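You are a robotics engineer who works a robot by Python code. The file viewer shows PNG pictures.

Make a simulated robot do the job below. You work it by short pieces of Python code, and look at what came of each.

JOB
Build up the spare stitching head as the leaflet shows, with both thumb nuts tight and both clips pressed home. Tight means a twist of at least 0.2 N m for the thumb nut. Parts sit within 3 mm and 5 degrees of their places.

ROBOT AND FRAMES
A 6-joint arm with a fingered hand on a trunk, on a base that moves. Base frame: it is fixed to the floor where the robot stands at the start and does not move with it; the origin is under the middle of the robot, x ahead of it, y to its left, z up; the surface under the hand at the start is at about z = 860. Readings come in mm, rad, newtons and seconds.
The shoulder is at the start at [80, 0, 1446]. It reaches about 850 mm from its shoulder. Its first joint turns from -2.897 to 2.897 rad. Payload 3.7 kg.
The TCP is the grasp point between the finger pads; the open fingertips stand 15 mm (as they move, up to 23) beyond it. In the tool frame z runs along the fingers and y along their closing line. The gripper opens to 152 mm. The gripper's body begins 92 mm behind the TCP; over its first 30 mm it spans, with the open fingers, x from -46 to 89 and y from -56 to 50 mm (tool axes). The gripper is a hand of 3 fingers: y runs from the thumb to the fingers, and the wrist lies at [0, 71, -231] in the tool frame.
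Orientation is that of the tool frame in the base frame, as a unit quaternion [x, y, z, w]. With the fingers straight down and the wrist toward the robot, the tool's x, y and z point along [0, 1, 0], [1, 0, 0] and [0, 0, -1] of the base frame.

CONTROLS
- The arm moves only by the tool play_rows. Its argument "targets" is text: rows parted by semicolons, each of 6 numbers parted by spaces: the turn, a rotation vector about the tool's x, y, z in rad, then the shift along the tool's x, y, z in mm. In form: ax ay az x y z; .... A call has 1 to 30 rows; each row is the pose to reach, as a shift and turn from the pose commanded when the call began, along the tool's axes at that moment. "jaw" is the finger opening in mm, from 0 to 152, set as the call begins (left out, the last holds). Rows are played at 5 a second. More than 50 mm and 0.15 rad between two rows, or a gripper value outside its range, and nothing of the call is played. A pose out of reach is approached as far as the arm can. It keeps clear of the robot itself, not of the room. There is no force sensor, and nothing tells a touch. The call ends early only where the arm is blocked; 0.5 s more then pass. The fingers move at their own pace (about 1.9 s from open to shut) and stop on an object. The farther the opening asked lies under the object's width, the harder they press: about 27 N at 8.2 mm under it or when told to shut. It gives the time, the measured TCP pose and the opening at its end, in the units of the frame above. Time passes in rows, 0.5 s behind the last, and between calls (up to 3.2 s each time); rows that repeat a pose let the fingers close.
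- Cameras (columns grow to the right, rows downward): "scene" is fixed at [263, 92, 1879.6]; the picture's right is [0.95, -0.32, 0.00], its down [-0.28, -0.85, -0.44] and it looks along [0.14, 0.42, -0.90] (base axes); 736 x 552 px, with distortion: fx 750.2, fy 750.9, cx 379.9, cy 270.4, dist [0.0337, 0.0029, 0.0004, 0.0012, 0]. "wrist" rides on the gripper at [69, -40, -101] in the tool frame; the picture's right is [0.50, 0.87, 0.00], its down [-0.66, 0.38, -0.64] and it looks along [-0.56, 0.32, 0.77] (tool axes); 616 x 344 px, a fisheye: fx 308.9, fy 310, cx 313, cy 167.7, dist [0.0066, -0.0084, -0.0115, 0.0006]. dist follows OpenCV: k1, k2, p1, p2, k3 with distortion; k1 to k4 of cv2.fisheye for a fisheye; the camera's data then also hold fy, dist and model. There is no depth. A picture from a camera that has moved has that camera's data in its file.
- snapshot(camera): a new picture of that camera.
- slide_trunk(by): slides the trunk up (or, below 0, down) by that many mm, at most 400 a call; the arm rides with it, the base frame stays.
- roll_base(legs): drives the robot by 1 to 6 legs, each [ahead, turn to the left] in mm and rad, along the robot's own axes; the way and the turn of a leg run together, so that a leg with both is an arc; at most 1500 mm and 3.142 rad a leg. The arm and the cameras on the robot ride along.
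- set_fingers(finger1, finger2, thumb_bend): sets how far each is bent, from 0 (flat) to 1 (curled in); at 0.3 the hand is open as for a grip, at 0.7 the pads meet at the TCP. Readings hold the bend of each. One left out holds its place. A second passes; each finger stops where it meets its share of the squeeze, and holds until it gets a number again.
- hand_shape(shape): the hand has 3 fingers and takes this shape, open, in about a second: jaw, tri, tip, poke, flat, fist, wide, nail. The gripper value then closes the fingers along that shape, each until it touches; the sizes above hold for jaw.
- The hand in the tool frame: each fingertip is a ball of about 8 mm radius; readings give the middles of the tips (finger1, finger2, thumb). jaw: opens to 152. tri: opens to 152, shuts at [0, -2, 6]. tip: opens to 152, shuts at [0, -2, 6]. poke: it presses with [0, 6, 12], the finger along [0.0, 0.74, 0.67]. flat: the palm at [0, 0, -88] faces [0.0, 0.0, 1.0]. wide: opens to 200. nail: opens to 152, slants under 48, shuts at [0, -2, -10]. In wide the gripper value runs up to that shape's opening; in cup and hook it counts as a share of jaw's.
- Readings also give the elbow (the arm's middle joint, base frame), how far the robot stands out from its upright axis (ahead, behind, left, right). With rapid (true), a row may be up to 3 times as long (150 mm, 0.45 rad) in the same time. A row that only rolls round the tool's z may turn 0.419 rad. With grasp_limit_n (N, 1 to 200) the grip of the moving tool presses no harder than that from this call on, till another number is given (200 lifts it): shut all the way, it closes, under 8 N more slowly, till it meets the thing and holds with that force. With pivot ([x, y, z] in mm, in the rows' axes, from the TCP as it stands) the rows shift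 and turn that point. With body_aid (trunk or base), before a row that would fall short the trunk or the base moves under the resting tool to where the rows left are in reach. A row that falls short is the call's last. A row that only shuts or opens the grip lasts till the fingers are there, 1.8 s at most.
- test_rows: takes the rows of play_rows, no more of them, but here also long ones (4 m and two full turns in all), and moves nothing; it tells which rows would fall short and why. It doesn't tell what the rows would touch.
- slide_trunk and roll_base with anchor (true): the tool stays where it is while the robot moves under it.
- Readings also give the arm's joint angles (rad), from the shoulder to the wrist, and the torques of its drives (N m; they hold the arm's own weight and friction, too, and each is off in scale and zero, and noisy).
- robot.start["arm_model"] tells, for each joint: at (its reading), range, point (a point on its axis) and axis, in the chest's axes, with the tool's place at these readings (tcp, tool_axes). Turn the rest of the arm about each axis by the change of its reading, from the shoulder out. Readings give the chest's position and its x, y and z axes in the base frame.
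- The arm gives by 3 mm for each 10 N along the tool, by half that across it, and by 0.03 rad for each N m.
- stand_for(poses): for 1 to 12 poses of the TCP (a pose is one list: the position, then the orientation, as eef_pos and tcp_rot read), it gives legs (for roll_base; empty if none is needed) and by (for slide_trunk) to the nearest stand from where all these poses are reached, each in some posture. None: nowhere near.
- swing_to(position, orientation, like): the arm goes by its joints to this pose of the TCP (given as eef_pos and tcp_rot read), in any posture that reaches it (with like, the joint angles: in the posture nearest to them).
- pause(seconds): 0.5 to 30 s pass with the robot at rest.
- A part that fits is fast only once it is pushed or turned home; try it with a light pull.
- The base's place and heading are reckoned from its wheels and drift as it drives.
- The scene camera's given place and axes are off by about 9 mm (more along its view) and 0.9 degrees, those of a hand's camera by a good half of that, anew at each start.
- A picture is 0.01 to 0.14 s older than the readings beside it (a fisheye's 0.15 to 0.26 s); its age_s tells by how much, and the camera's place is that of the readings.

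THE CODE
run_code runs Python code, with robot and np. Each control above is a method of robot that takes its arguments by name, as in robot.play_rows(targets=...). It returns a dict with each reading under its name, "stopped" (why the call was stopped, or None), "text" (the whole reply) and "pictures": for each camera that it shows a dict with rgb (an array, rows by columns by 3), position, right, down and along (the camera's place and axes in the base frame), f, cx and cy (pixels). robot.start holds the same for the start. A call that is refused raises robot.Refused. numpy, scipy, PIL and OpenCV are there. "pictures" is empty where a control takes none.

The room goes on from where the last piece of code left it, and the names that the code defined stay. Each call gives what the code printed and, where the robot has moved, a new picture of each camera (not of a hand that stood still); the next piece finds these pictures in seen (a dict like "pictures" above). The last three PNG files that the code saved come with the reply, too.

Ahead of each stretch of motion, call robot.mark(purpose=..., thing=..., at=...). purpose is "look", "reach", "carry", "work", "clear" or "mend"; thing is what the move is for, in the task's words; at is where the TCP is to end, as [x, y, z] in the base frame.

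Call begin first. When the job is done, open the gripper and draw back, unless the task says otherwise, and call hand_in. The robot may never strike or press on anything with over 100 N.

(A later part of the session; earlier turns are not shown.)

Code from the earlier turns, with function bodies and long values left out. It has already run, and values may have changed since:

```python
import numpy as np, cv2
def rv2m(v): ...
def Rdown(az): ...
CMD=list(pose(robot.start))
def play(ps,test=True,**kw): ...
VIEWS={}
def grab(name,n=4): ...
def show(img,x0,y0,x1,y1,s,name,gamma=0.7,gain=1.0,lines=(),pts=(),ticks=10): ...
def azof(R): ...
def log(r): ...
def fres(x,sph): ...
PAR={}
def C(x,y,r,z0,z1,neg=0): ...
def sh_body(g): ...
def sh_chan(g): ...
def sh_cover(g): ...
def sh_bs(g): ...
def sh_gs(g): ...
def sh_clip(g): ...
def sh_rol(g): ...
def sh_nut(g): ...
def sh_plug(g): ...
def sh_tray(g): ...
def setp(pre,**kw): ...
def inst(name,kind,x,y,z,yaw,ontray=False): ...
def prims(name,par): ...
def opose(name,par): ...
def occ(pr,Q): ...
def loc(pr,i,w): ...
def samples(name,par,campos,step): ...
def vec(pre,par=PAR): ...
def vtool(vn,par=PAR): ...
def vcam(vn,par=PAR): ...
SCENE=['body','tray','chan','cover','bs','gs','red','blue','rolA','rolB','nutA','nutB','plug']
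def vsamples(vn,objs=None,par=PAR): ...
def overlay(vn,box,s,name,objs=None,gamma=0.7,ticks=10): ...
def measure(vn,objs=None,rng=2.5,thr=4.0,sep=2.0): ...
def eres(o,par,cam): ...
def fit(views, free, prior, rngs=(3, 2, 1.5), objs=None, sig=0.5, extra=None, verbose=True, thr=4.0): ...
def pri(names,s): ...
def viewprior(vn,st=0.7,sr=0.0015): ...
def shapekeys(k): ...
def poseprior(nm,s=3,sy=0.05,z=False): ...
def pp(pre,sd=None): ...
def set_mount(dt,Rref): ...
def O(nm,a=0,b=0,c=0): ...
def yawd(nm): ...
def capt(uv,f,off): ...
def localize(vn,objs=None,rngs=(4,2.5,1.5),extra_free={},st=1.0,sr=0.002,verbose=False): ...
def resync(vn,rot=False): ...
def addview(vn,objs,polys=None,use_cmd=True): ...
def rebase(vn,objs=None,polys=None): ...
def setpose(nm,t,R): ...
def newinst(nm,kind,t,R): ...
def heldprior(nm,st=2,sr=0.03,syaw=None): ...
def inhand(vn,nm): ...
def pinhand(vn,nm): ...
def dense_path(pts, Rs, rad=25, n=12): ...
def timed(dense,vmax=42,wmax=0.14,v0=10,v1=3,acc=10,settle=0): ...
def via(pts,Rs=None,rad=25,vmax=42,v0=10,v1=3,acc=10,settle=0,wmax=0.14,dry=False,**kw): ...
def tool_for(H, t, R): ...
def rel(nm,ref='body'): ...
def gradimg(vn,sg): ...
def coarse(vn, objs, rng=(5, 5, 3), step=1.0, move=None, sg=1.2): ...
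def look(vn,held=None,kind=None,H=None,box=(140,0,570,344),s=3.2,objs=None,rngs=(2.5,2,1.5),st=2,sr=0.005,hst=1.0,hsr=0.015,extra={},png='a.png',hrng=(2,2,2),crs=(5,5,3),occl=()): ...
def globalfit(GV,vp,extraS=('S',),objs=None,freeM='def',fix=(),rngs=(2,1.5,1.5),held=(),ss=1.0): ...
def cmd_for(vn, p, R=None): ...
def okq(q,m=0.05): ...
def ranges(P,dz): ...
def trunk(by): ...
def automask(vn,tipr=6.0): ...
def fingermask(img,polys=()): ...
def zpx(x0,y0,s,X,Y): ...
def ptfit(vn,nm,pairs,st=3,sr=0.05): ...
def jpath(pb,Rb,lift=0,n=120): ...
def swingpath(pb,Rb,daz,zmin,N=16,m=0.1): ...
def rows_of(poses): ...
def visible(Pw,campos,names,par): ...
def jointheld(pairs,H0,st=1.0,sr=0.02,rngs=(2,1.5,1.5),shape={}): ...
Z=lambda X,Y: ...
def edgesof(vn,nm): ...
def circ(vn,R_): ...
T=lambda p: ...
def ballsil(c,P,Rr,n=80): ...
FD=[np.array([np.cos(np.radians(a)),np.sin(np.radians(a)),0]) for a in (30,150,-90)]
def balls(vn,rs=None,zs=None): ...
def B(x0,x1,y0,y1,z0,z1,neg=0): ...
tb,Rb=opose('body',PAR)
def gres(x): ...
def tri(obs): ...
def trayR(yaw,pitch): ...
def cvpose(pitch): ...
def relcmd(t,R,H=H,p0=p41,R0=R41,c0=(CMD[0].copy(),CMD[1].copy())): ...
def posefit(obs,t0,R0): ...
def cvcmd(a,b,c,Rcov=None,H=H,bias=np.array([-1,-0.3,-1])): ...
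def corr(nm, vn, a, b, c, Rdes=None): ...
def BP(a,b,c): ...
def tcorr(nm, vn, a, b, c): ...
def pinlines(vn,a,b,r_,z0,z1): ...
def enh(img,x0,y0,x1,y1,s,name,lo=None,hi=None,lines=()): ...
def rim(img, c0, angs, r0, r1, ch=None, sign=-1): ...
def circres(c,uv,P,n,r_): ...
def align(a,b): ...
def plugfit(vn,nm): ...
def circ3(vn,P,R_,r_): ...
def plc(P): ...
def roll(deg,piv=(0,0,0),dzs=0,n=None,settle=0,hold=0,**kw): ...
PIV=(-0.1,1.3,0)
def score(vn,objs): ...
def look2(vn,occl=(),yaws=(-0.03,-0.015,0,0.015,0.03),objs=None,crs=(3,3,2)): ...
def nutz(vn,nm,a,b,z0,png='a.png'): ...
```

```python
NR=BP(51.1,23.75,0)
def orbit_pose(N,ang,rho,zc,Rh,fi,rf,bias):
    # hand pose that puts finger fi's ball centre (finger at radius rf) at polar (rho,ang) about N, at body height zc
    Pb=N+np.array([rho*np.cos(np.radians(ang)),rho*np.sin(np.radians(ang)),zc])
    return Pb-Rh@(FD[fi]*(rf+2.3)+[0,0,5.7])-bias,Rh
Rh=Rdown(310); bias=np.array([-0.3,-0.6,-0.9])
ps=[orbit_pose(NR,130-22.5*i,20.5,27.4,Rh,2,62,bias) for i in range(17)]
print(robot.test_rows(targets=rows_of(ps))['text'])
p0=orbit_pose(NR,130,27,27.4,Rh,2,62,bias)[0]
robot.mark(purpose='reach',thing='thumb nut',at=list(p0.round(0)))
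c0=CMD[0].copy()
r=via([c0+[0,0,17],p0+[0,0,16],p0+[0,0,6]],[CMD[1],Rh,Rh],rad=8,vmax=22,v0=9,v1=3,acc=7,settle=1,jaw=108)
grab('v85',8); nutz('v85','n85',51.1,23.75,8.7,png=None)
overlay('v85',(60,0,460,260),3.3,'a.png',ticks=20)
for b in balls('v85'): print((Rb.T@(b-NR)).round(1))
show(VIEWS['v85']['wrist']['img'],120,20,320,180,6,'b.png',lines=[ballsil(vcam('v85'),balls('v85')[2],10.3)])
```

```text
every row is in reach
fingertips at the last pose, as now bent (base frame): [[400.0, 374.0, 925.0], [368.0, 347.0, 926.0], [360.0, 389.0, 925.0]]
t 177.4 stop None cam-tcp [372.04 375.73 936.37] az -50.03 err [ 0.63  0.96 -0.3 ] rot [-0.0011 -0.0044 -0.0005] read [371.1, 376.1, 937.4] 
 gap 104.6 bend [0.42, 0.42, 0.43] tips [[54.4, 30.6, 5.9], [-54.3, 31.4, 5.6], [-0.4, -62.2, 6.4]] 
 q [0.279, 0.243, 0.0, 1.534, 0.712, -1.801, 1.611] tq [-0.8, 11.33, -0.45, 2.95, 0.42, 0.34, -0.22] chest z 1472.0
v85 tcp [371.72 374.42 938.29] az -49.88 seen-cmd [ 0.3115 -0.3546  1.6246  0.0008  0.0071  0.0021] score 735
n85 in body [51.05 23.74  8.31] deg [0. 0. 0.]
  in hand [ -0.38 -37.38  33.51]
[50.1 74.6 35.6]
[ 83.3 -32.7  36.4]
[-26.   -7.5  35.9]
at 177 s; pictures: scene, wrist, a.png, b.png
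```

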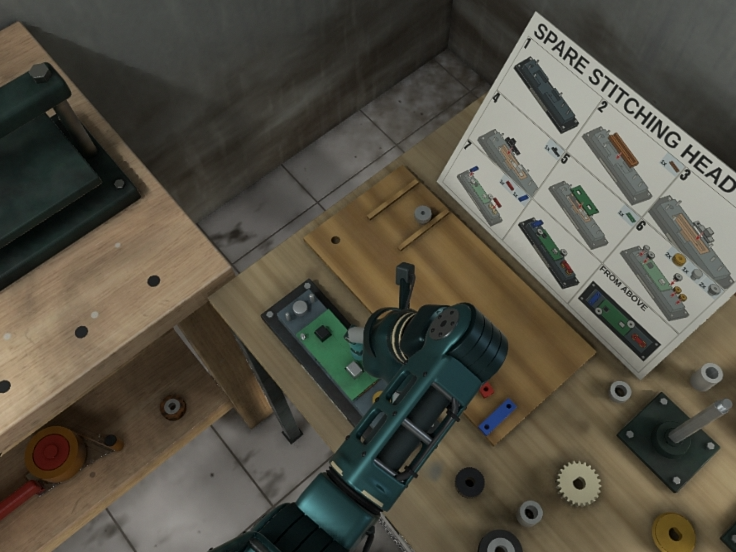

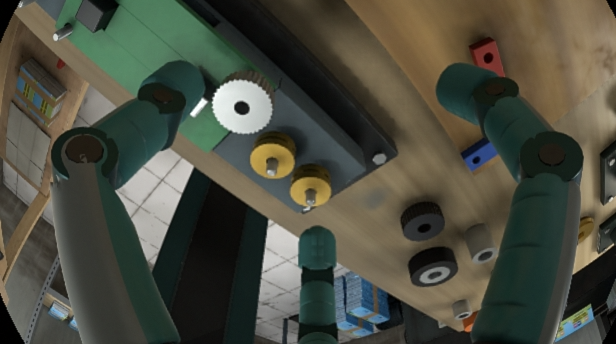

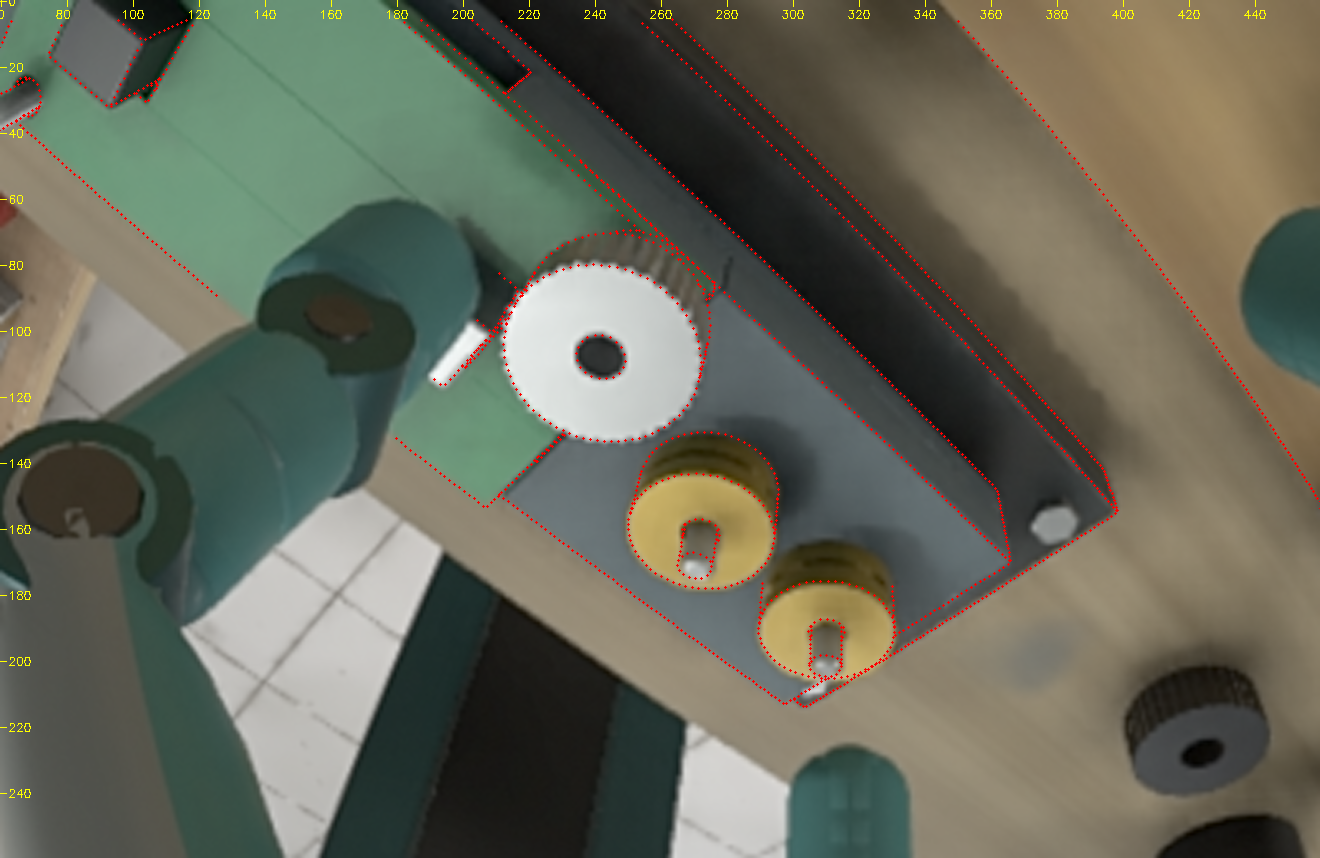

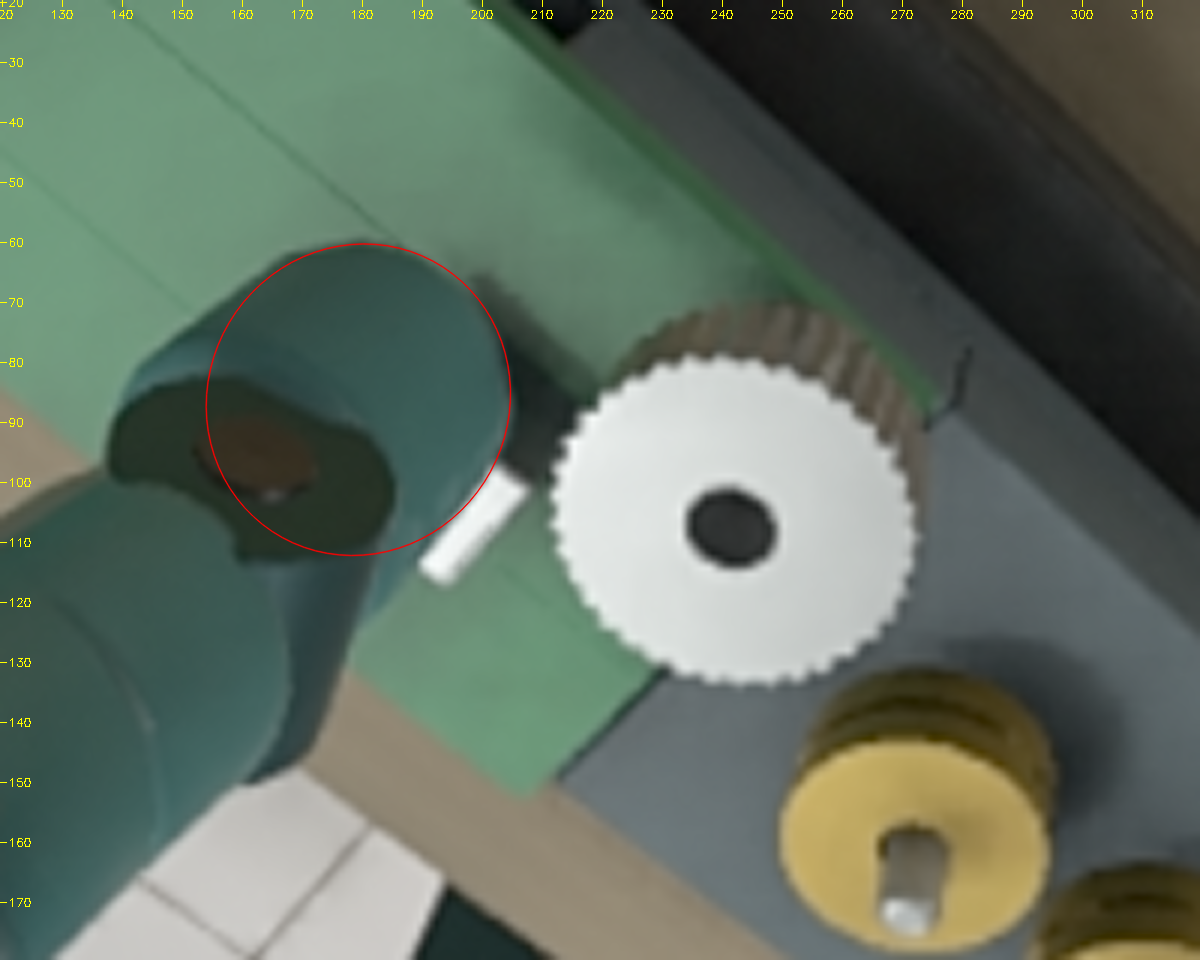

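```python
bias=np.array([0.2,-0.3,-0.5])
def orb(N,a0,deg,zc,Rh,fi,rf,bias,rho=20.3,step=22.5,lead=True,out=True):
    n=int(round(deg/step)); ps=[]
    if lead: ps+=[orbit_pose(N,a0,26,zc+1.5,Rh,fi,rf,bias),orbit_pose(N,a0-6,21.5,zc,Rh,fi,rf,bias)]
    ps+=[orbit_pose(N,a0-deg*i/n,rho,zc,Rh,fi,rf,bias) for i in range(1,n+1)]
    return ps
robot.mark(purpose='work',thing='thumb nut',at=list(orbit_pose(NR,130,20.3,27.4,Rh,2,62,bias)[0].round(0)))
r=play(orb(NR,130,360,27.4,Rh,2,62,bias))
grab('v86',8); nutz('v86','n86',51.1,23.75,7.3,png=None)
overlay('v86',(60,0,460,260),3.3,'a.png',ticks=20)
for b in balls('v86'): print((Rb.T@(b-NR)).round(1))
```

```text
t 181.4 stop None cam-tcp [375.2  370.32 929.83] az -49.84 err [-0.02  0.98 -0.44] rot [-0.0033 -0.0044  0.0028] read [375.6, 369.9, 931.0] 
 gap 107.9 bend [0.42, 0.42, 0.42] tips [[54.4, 30.6, 5.9], [-54.3, 31.4, 5.6], [0.1, -63.1, 6.0]] 
 q [0.297, 0.243, 0.0, 1.513, 0.709, -1.798, 1.583] tq [0.43, 11.77, -0.35, 3.05, 0.37, 0.41, -0.18] chest z 1472.0
v86 tcp [374.16 368.26 930.28] az -49.94 seen-cmd [-1.0545 -1.074   0.0108 -0.0028  0.001   0.0011] score 731
n86 in body [51.07 23.75  8.36] deg [0. 0. 0.]
  in hand [  1.58 -43.86  25.18]
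[56.8 74.5 27.9]
[ 89.9 -32.9  28.5]
[-20.2  -7.8  27.8]
at 181 s; pictures: scene, wrist, a.png
```

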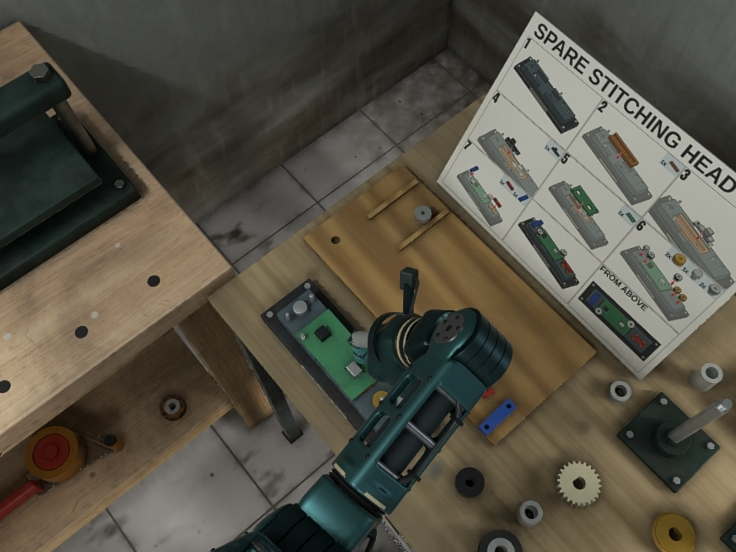

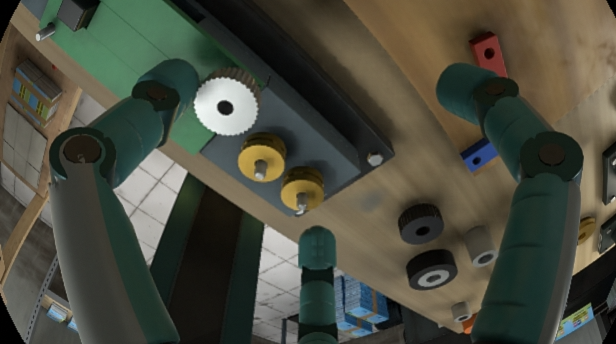

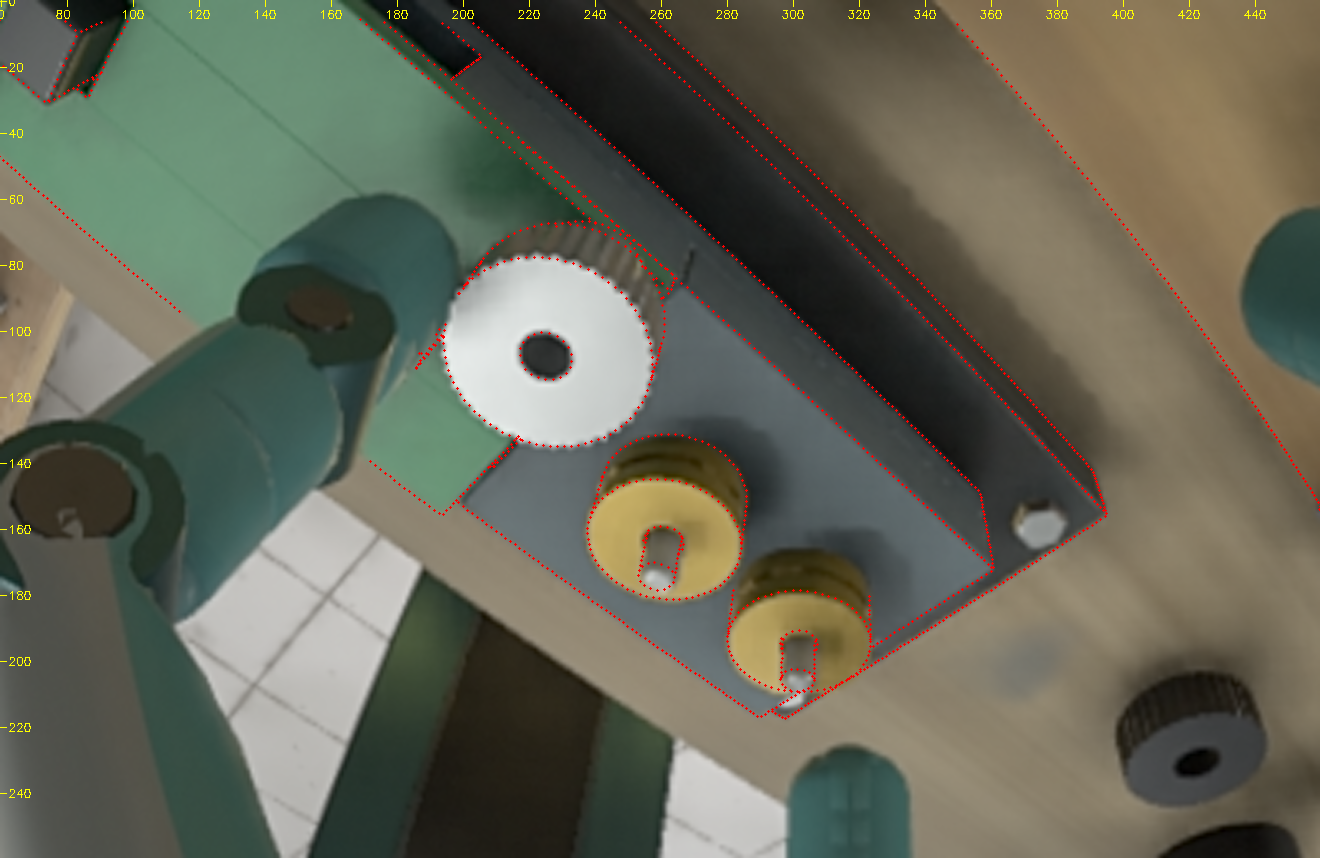

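```python
bias=np.array([-0.2,-0.5,-0.3])
ps=[orbit_pose(NR,126,19,27.2,Rh,2,64.3,bias)]+orb(NR,130,360,27.2,Rh,2,64.3,bias,rho=18,lead=False)
r=play(ps)
grab('v87',8); nutz('v87','n87',51.1,23.75,7.3,png=None)
overlay('v87',(60,0,460,260),3.3,'a.png',ticks=20)
for b in balls('v87'): print((Rb.T@(b-NR)).round(1))
```

```text
t 185.3 stop None cam-tcp [379.16 367.41 930.5 ] az -49.81 err [0.58 1.39 0.63] rot [-0.0032 -0.0017  0.0033] read [378.7, 368.0, 931.3] 
 gap 109.5 bend [0.42, 0.42, 0.41] tips [[54.4, 30.6, 5.9], [-54.3, 31.4, 5.6], [0.1, -66.7, 6.6]] 
 q [0.307, 0.25, 0.0, 1.501, 0.709, -1.806, 1.573] tq [1.84, 12.34, -0.43, 3.22, 0.11, 0.62, -0.25] chest z 1472.3
v87 tcp [377.3  365.63 930.  ] az -49.83 seen-cmd [-1.2687 -0.3833  0.1375 -0.0065  0.0046  0.0029] score 746
n87 in body [51.07 23.75  7.93] deg [0. 0. 0.]
  in hand [  1.09 -47.9   25.31]
[60.4 76.3 27.4]
[ 93.6 -31.   28.5]
[-20.   -7.1  26.9]
at 185 s; pictures: scene, wrist, a.png
```

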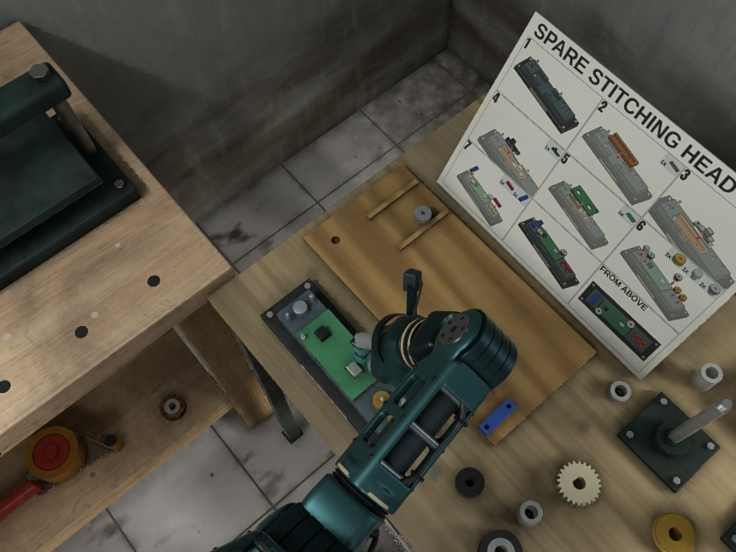

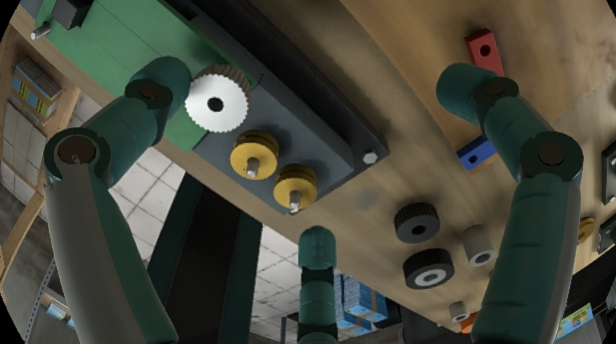

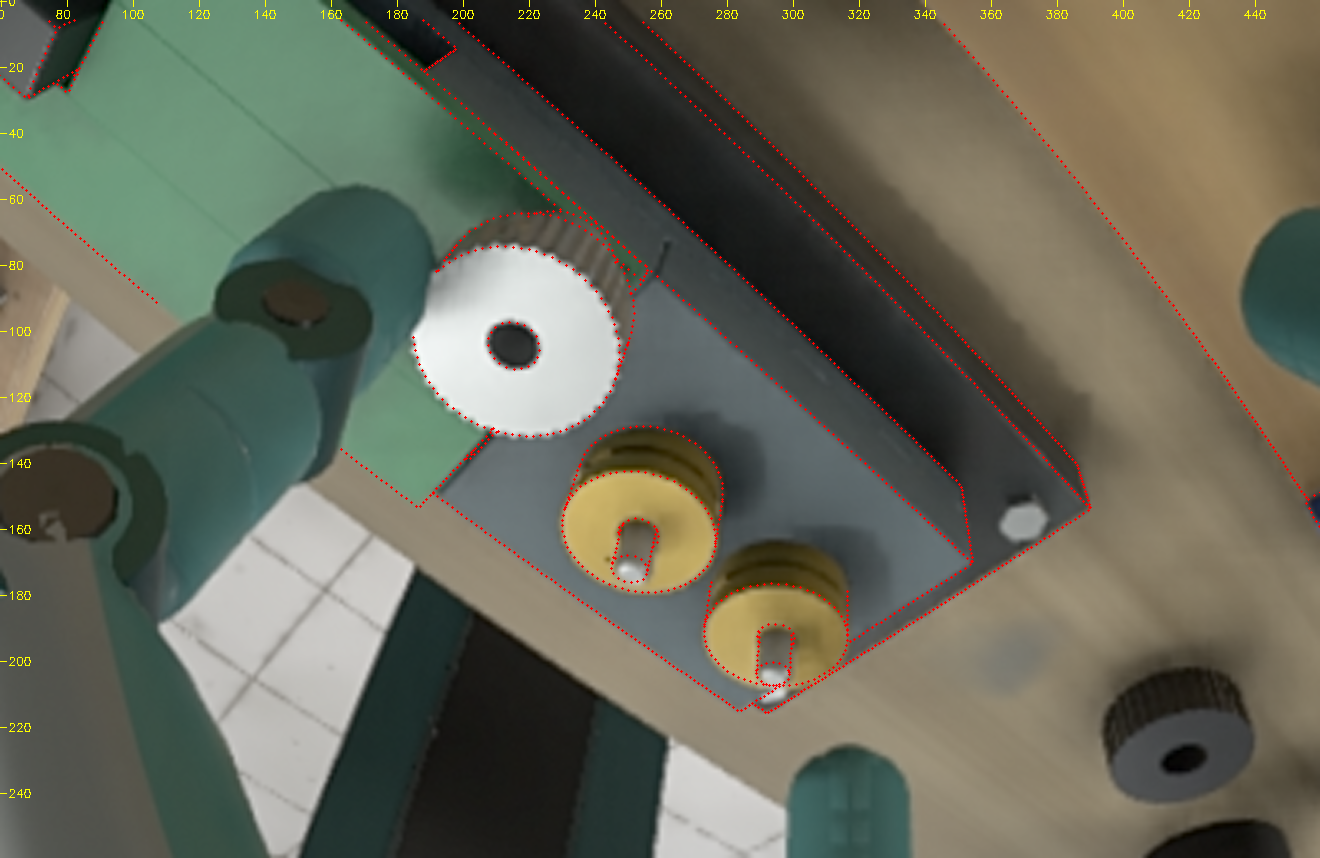

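```python
def oval(N,a0,deg,zc,Rh,fi,rf,bias,ra,rb,step=22.5):
    # ra: half axis along the finger's own travel, rb: across it; angles from the finger's outward direction
    e1=Rh@FD[fi]; e1[2]=0; e1/=np.linalg.norm(e1); e2=np.cross([0,0,1.],e1); n=int(round(deg/step)); ps=[]
    for i in range(n+1):
        a=np.radians(a0-deg*i/n); ps.append((N+[0,0,zc]+e1*ra*np.cos(a)+e2*rb*np.sin(a)-Rh@(FD[fi]*(rf+2.3)+[0,0,5.7])-bias,Rh))
    return ps
r=play(oval(NR,0,360,27.6,Rh,2,63,bias,12,15.5))
grab('v88',8); nutz('v88','n88',51.1,23.75,6.8,png=None)
overlay('v88',(60,0,460,260),3.3,'a.png',ticks=20)
for b in balls('v88'): print((Rb.T@(b-NR)).round(1))
```

```text
t 189.2 stop None cam-tcp [379.79 365.55 931.2 ] az -49.49 err [-1.8   3.14  0.94] rot [-0.0053  0.0001  0.0089] read [379.7, 363.6, 931.3] 
 gap 110.6 bend [0.42, 0.42, 0.4] tips [[54.4, 30.6, 5.9], [-54.3, 31.4, 5.6], [0.6, -68.7, 4.7]] 
 q [0.318, 0.251, 0.0, 1.497, 0.71, -1.817, 1.56] tq [2.73, 14.14, -0.43, 3.74, -0.49, 1.11, -0.31] chest z 1471.1
v88 tcp [378.91 362.51 930.03] az -49.56 seen-cmd [-2.6841  0.1    -0.2389 -0.0056  0.006   0.0077] score 735
n88 in body [51.06 23.75  6.94] deg [0. 0. 0.]
  in hand [  2.14 -51.28  26.38]
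[63.6 76.6 27.3]
[ 97.4 -30.5  28.5]
[-18.3  -7.8  28.9]
at 189 s; pictures: scene, wrist, a.png
```

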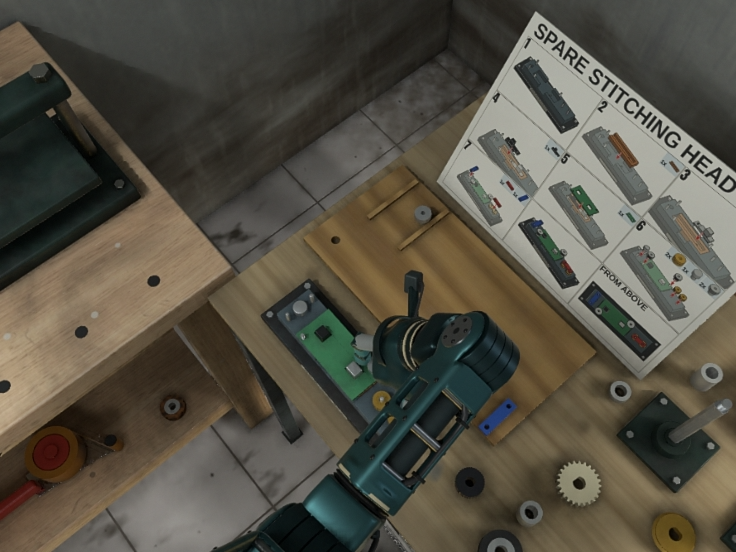

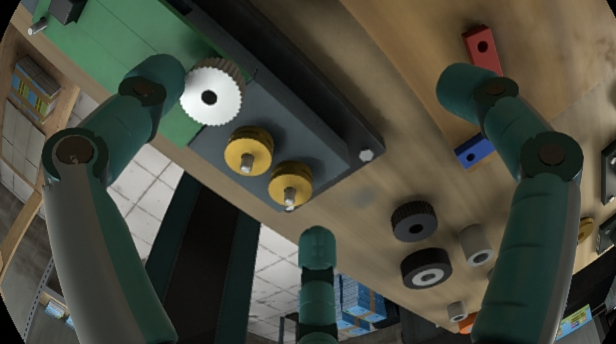

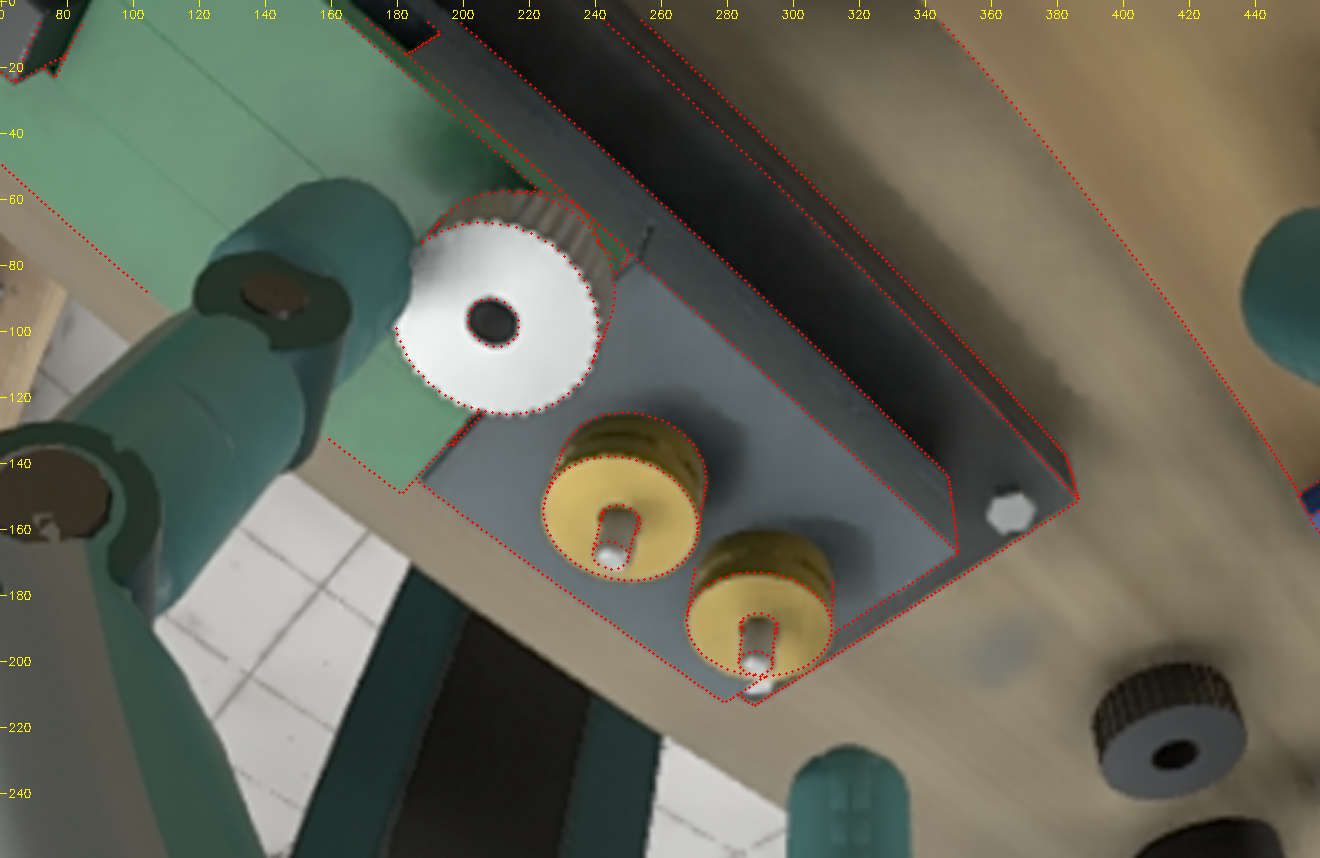

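```python
ps=oval(NR,0,720,26.6,Rh,2,63,bias,11.5,15,step=24)[1:]
r=play(ps)
grab('v89',8); nutz('v89','n89',51.1,23.75,5.2,png=None)
overlay('v89',(60,0,460,260),3.3,'a.png',ticks=20)
for b in balls('v89'): print((Rb.T@(b-NR)).round(1))
```

```text
t 195.7 stop None cam-tcp [379.06 363.09 928.01] az -49.56 err [-2.86  1.06 -1.26] rot [-0.0042 -0.0004  0.0076] read [379.9, 362.0, 929.4] 
 gap 111.2 bend [0.42, 0.42, 0.4] tips [[54.4, 30.6, 5.9], [-54.3, 31.4, 5.6], [-0.5, -70.1, 5.3]] 
 q [0.321, 0.248, 0.0, 1.497, 0.709, -1.815, 1.557] tq [2.4, 14.23, -0.34, 3.5, -0.4, 1.11, -0.4] chest z 1471.1
v89 tcp [378.7  360.8  928.93] az -49.65 seen-cmd [-3.213  -1.2284 -0.3394 -0.0067  0.0055  0.0061] score 724
n89 in body [51.06 23.75  5.4 ] deg [0. 0. 0.]
  in hand [  3.34 -52.49  26.75]
[65.2 75.8 26.2]
[ 98.8 -31.5  27.5]
[-18.1  -9.   27.1]
at 196 s; pictures: scene, wrist, a.png
```

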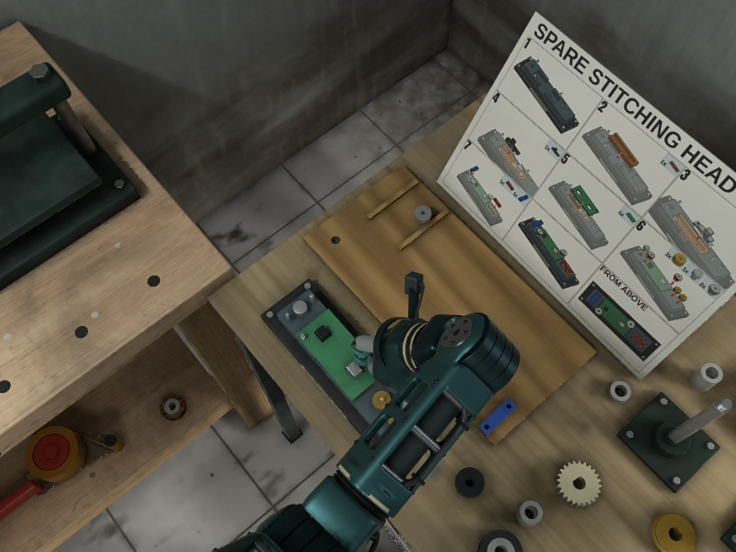

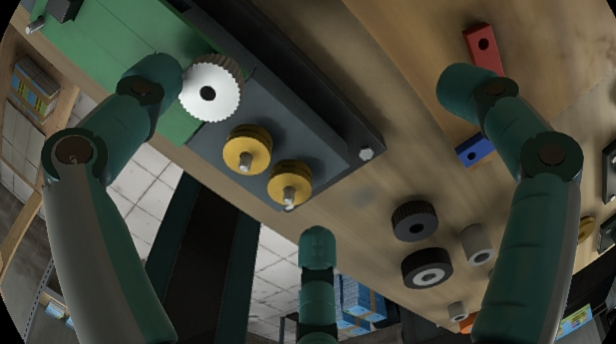

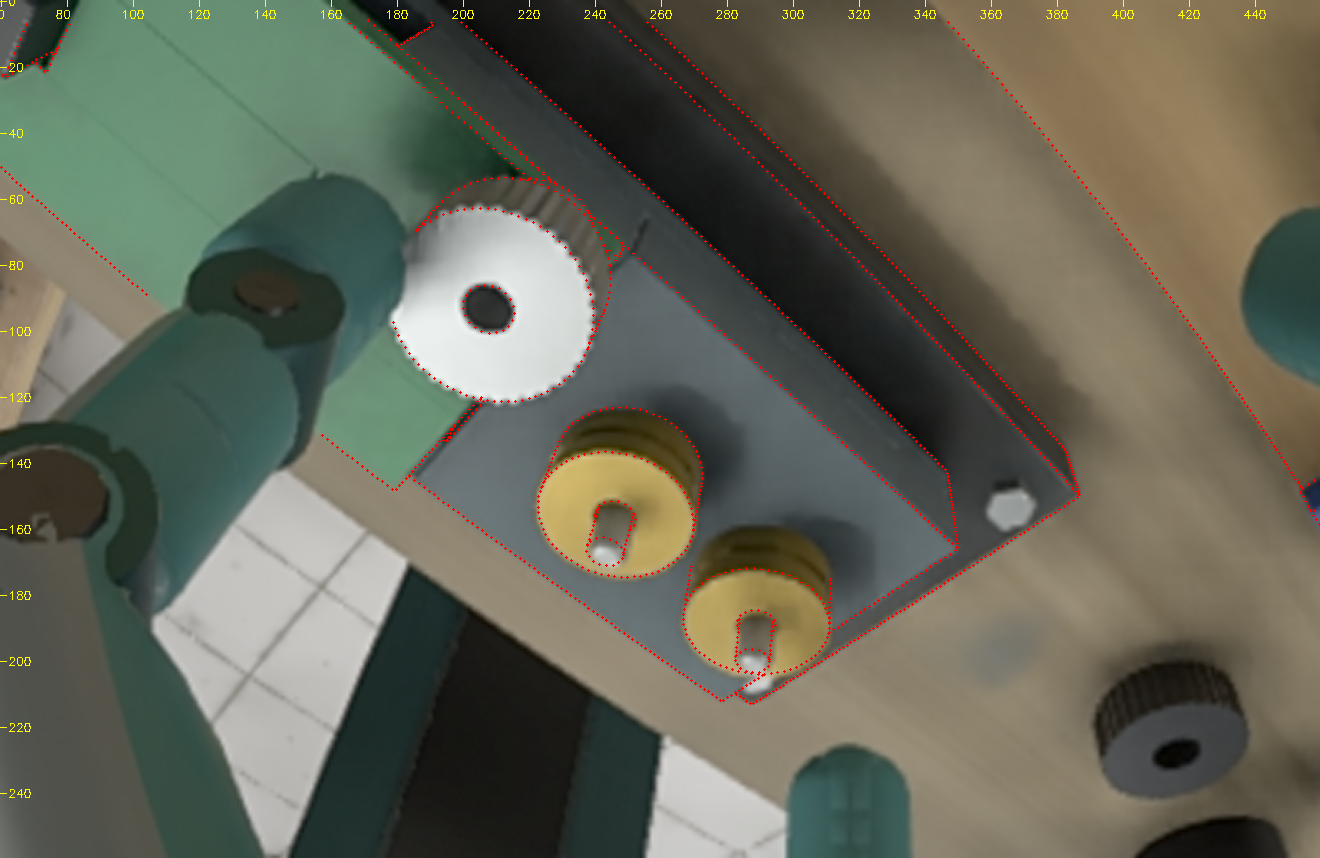

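```python
ps=oval(NR,0,360,26.2,Rh,2,63,bias,11.5,15,step=24)[1:]
r=play(ps)
grab('v90',8); nutz('v90','n90',51.1,23.75,4.8,png=None)
overlay('v90',(60,0,460,260),3.3,'a.png',ticks=20)
for b in balls('v90'): print((Rb.T@(b-NR)).round(1))
```

```text
t 199.2 stop None cam-tcp [378.75 345.37 929.57] az -48.22 err [ -3.17 -16.66   0.7 ] rot [-0.0212  0.0127  0.0311] read [377.9, 343.5, 929.5] 
 gap 107.7 bend [0.42, 0.42, 0.43] tips [[54.4, 30.6, 5.9], [-54.3, 31.4, 5.6], [0.4, -53.1, 6.0]] 
 q [0.337, 0.248, 0.0, 1.496, 0.696, -1.857, 1.538] tq [-10.98, 21.89, -0.47, 5.7, 4.64, 6.18, -2.13] chest z 1471.2
v90 tcp [383.94 363.16 926.85] az -48.85 seen-cmd [ 2.0217  1.1266 -2.0202 -0.0064  0.0009  0.0202] score 197
n90 in body [51.1  23.75  3.8 ] deg [0. 0. 0.]
  in hand [ -1.53 -54.14  26.16]
[64.2 81.7 24.4]
[ 99.3 -25.   25.3]
[-1.8  1.1 24.2]
at 199 s; pictures: scene, wrist, a.png
```

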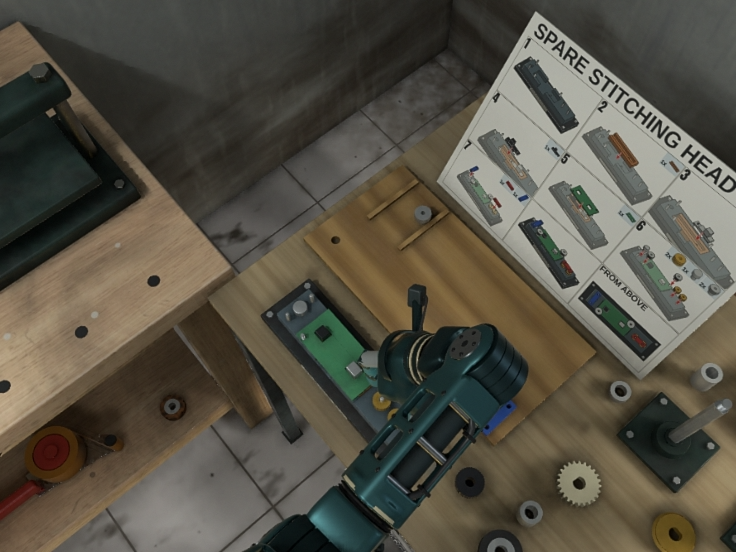

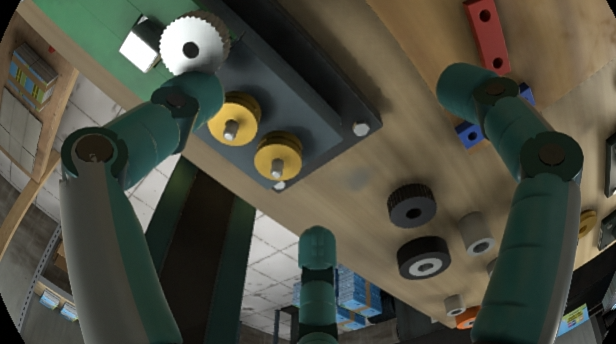

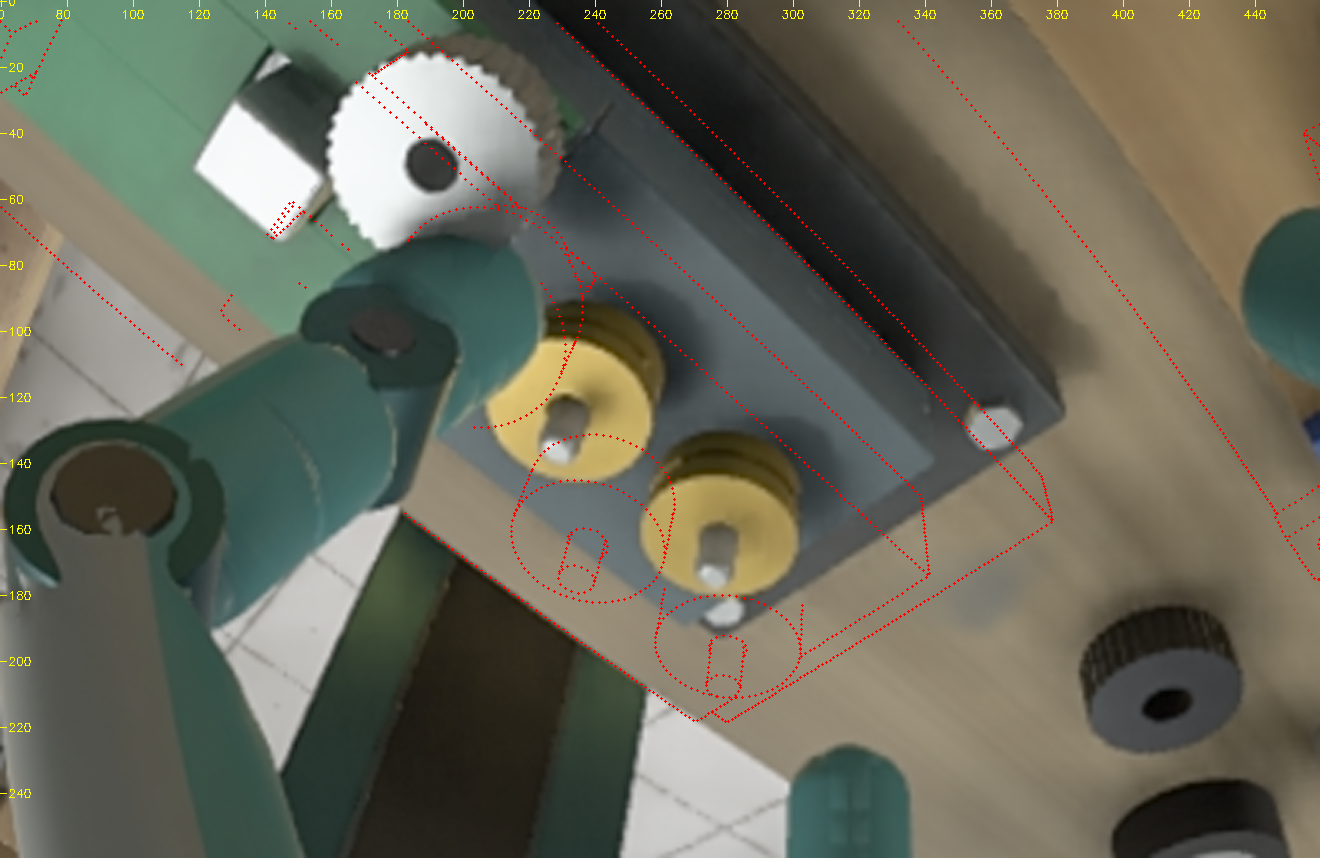

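```python
p0=CMD[0].copy()
robot.mark(purpose='mend',thing='thumb nut (free the caught thumb)',at=[float(x) for x in p0+[1,-23,18]])
ps=[(p0+d,CMD[1]) for d in np.array([[0,-7,0],[0.5,-15,0.3],[1,-21,1.5],[1,-23,6],[1,-23,13],[1,-23,18]])]
r=play(ps)
grab('v91'); zz=nutz('v91','n91',51.1,-23.75 if False else 23.75,5.0) if False else None
print(Rb.T@(NR-tb))
```

```text
t 200.9 stop None cam-tcp [383.99 339.35 947.56] az -50.00 err [1.08 0.32 0.69] rot [-0.0047 -0.0035 -0.    ] read [383.7, 337.4, 946.9] 
 gap 111.8 bend [0.42, 0.42, 0.4] tips [[54.4, 30.6, 5.9], [-54.3, 31.4, 5.6], [-0.2, -63.0, 5.7]] 
 q [0.379, 0.225, 0.0, 1.602, 0.721, -1.906, 1.573] tq [-0.15, 11.75, -0.49, 2.34, 0.52, 0.26, -0.18] chest z 1471.3
[51.1  23.75  0.  ]
at 201 s; pictures: scene, wrist
```

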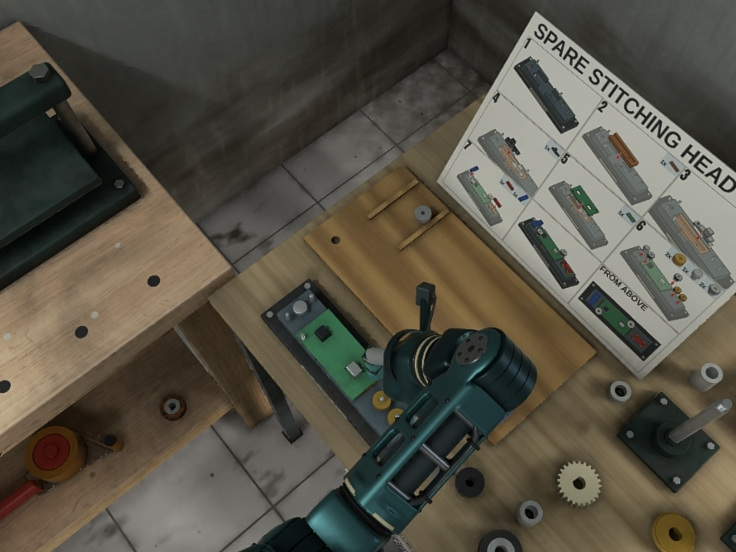

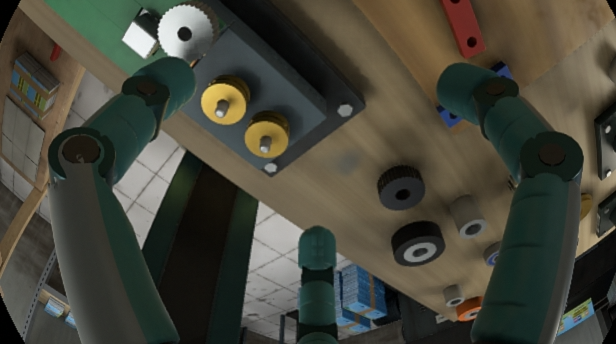

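```python
newinst('n91','nut',BP(51.1,23.75,4.8),Rb); look2('v91',occl=['n91'])
coarse('v91',['n91'],(0,0,2),0.25,'n91')
pr={**pri(['@n91.x','@n91.y'],0.03),**pri(['@n91.z'],2)}
fit(['v91'],list(pr),pr,rngs=(2,1.5,1.5),objs=['n91'],verbose=False); rel('n91')
overlay('v91',(100,0,380,190),4.5,'a.png',ticks=20)
print(SCENE)
print({k:round(float(v),2) for k,v in PAR.items() if k.startswith('nut.')})
```

```text
v91 tcp [384.32 337.42 947.17] az -50.10 seen-cmd [ 1.4006 -1.6126  0.308  -0.0054  0.0037 -0.0017] score 597
n91 in body [51.06 23.77  4.87] deg [0. 0. 0.]
['body', 'tray', 'red', 'blue', 'nutB', 'chanS', 'gsS', 'bsS', 'cvS', 'rolS1', 'plS', 'rolS2']
{'nut.r': 12.8, 'nut.h': 21.88, 'nut.s': 11.86, 'nut.sr': 8.33, 'nut.hr': 3.17}
at 201 s; pictures: a.png
```

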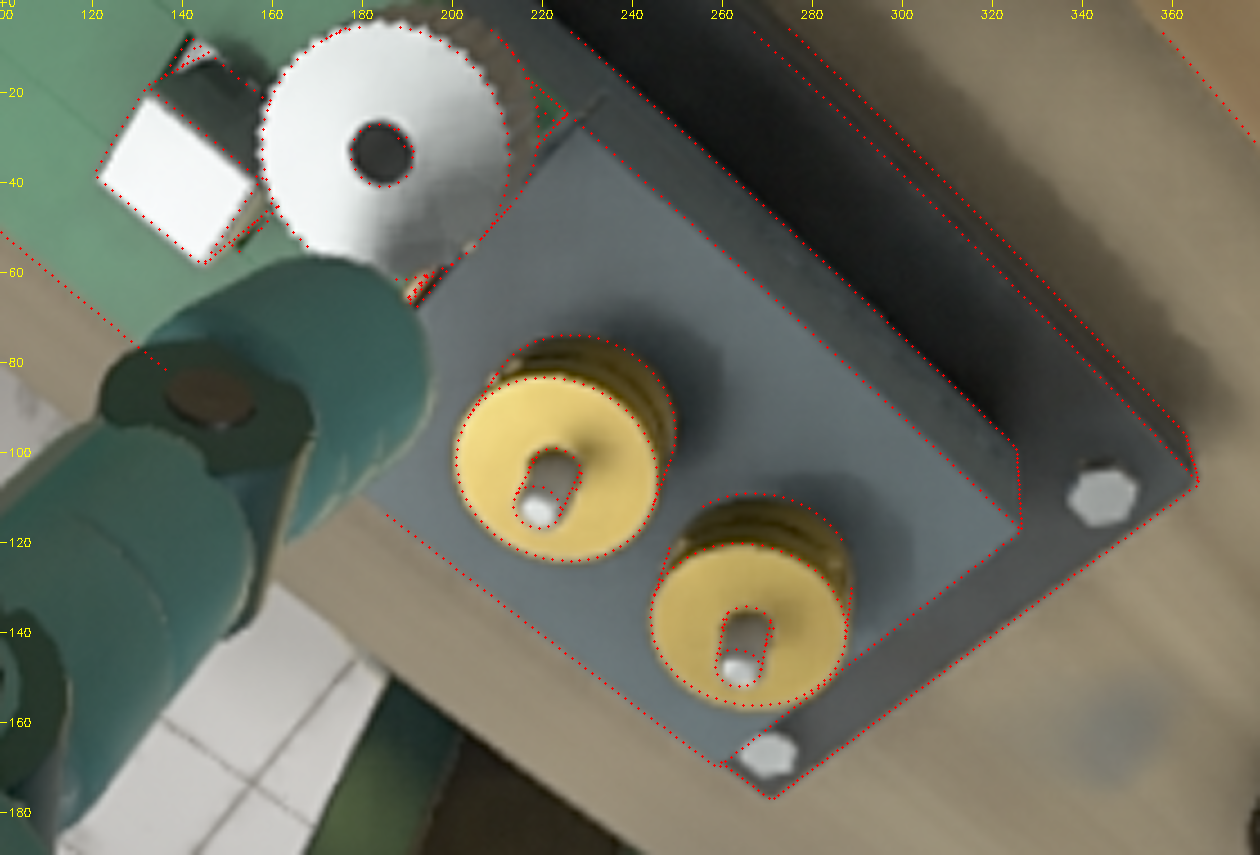

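```python
Rg=Rdown(312); bias=np.array([-0.3,-0.5,-0.5])
Pg=NR+[0,0,23.5+5.7]-Rg@np.array(PIV)-bias
robot.mark(purpose='reach',thing='thumb nut',at=[float(x) for x in Pg])
ps=via([Pg+[0,0,22],Pg],[312,312],rad=12,vmax=20,v0=6,v1=3,acc=5,dry=True)
print(len(ps),[ (p-Pg).round(0).tolist() for p,R in ps])
```

```text
9 [[34.0, -61.0, 21.0], [29.0, -52.0, 21.0], [22.0, -39.0, 21.0], [13.0, -24.0, 21.0], [6.0, -11.0, 22.0], [1.0, -1.0, 17.0], [0.0, 0.0, 8.0], [0.0, 0.0, 3.0], [0.0, 0.0, 0.0]]
at 201 s; pictures: none, as the robot has not moved
```

```python
r=play(ps,jaw=33,grasp_limit_n=20)
grab('v92'); nutz('v92','n92',51.1,23.75,4.8)
for b_ in balls('v92'): print((Rb.T@(b_-tb)).round(1))
```

```text
t 203.2 stop None cam-tcp [347.74 405.02 925.13] az -48.20 err [ 1.11  0.74 -1.23] rot [-0.0008 -0.0053 -0.0035] read [346.9, 404.3, 927.6] 
 gap 32.1 bend [0.61, 0.61, 0.62] tips [[22.1, 11.4, 6.6], [-21.8, 12.6, 5.2], [0.2, -25.3, 6.3]] 
 q [0.178, 0.237, 0.0, 1.503, 0.703, -1.73, 1.641] tq [-0.22, 11.12, -0.48, 3.12, 0.49, 0.27, -0.22] chest z 1472.2
v92 tcp [346.44 403.38 926.3 ] az -48.29 seen-cmd [-0.1941 -0.8927 -0.0699  0.0003 -0.0028 -0.0051] score 660
n92 in body [51.07 23.72  5.08] deg [0. 0. 0.]
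  in hand [ 0.01  0.86 24.56]
[55.6 50.  23.4]
[70.9  5.2 24.7]
[24.1 14.5 23.6]
at 203 s; pictures: scene, wrist, a.png
```

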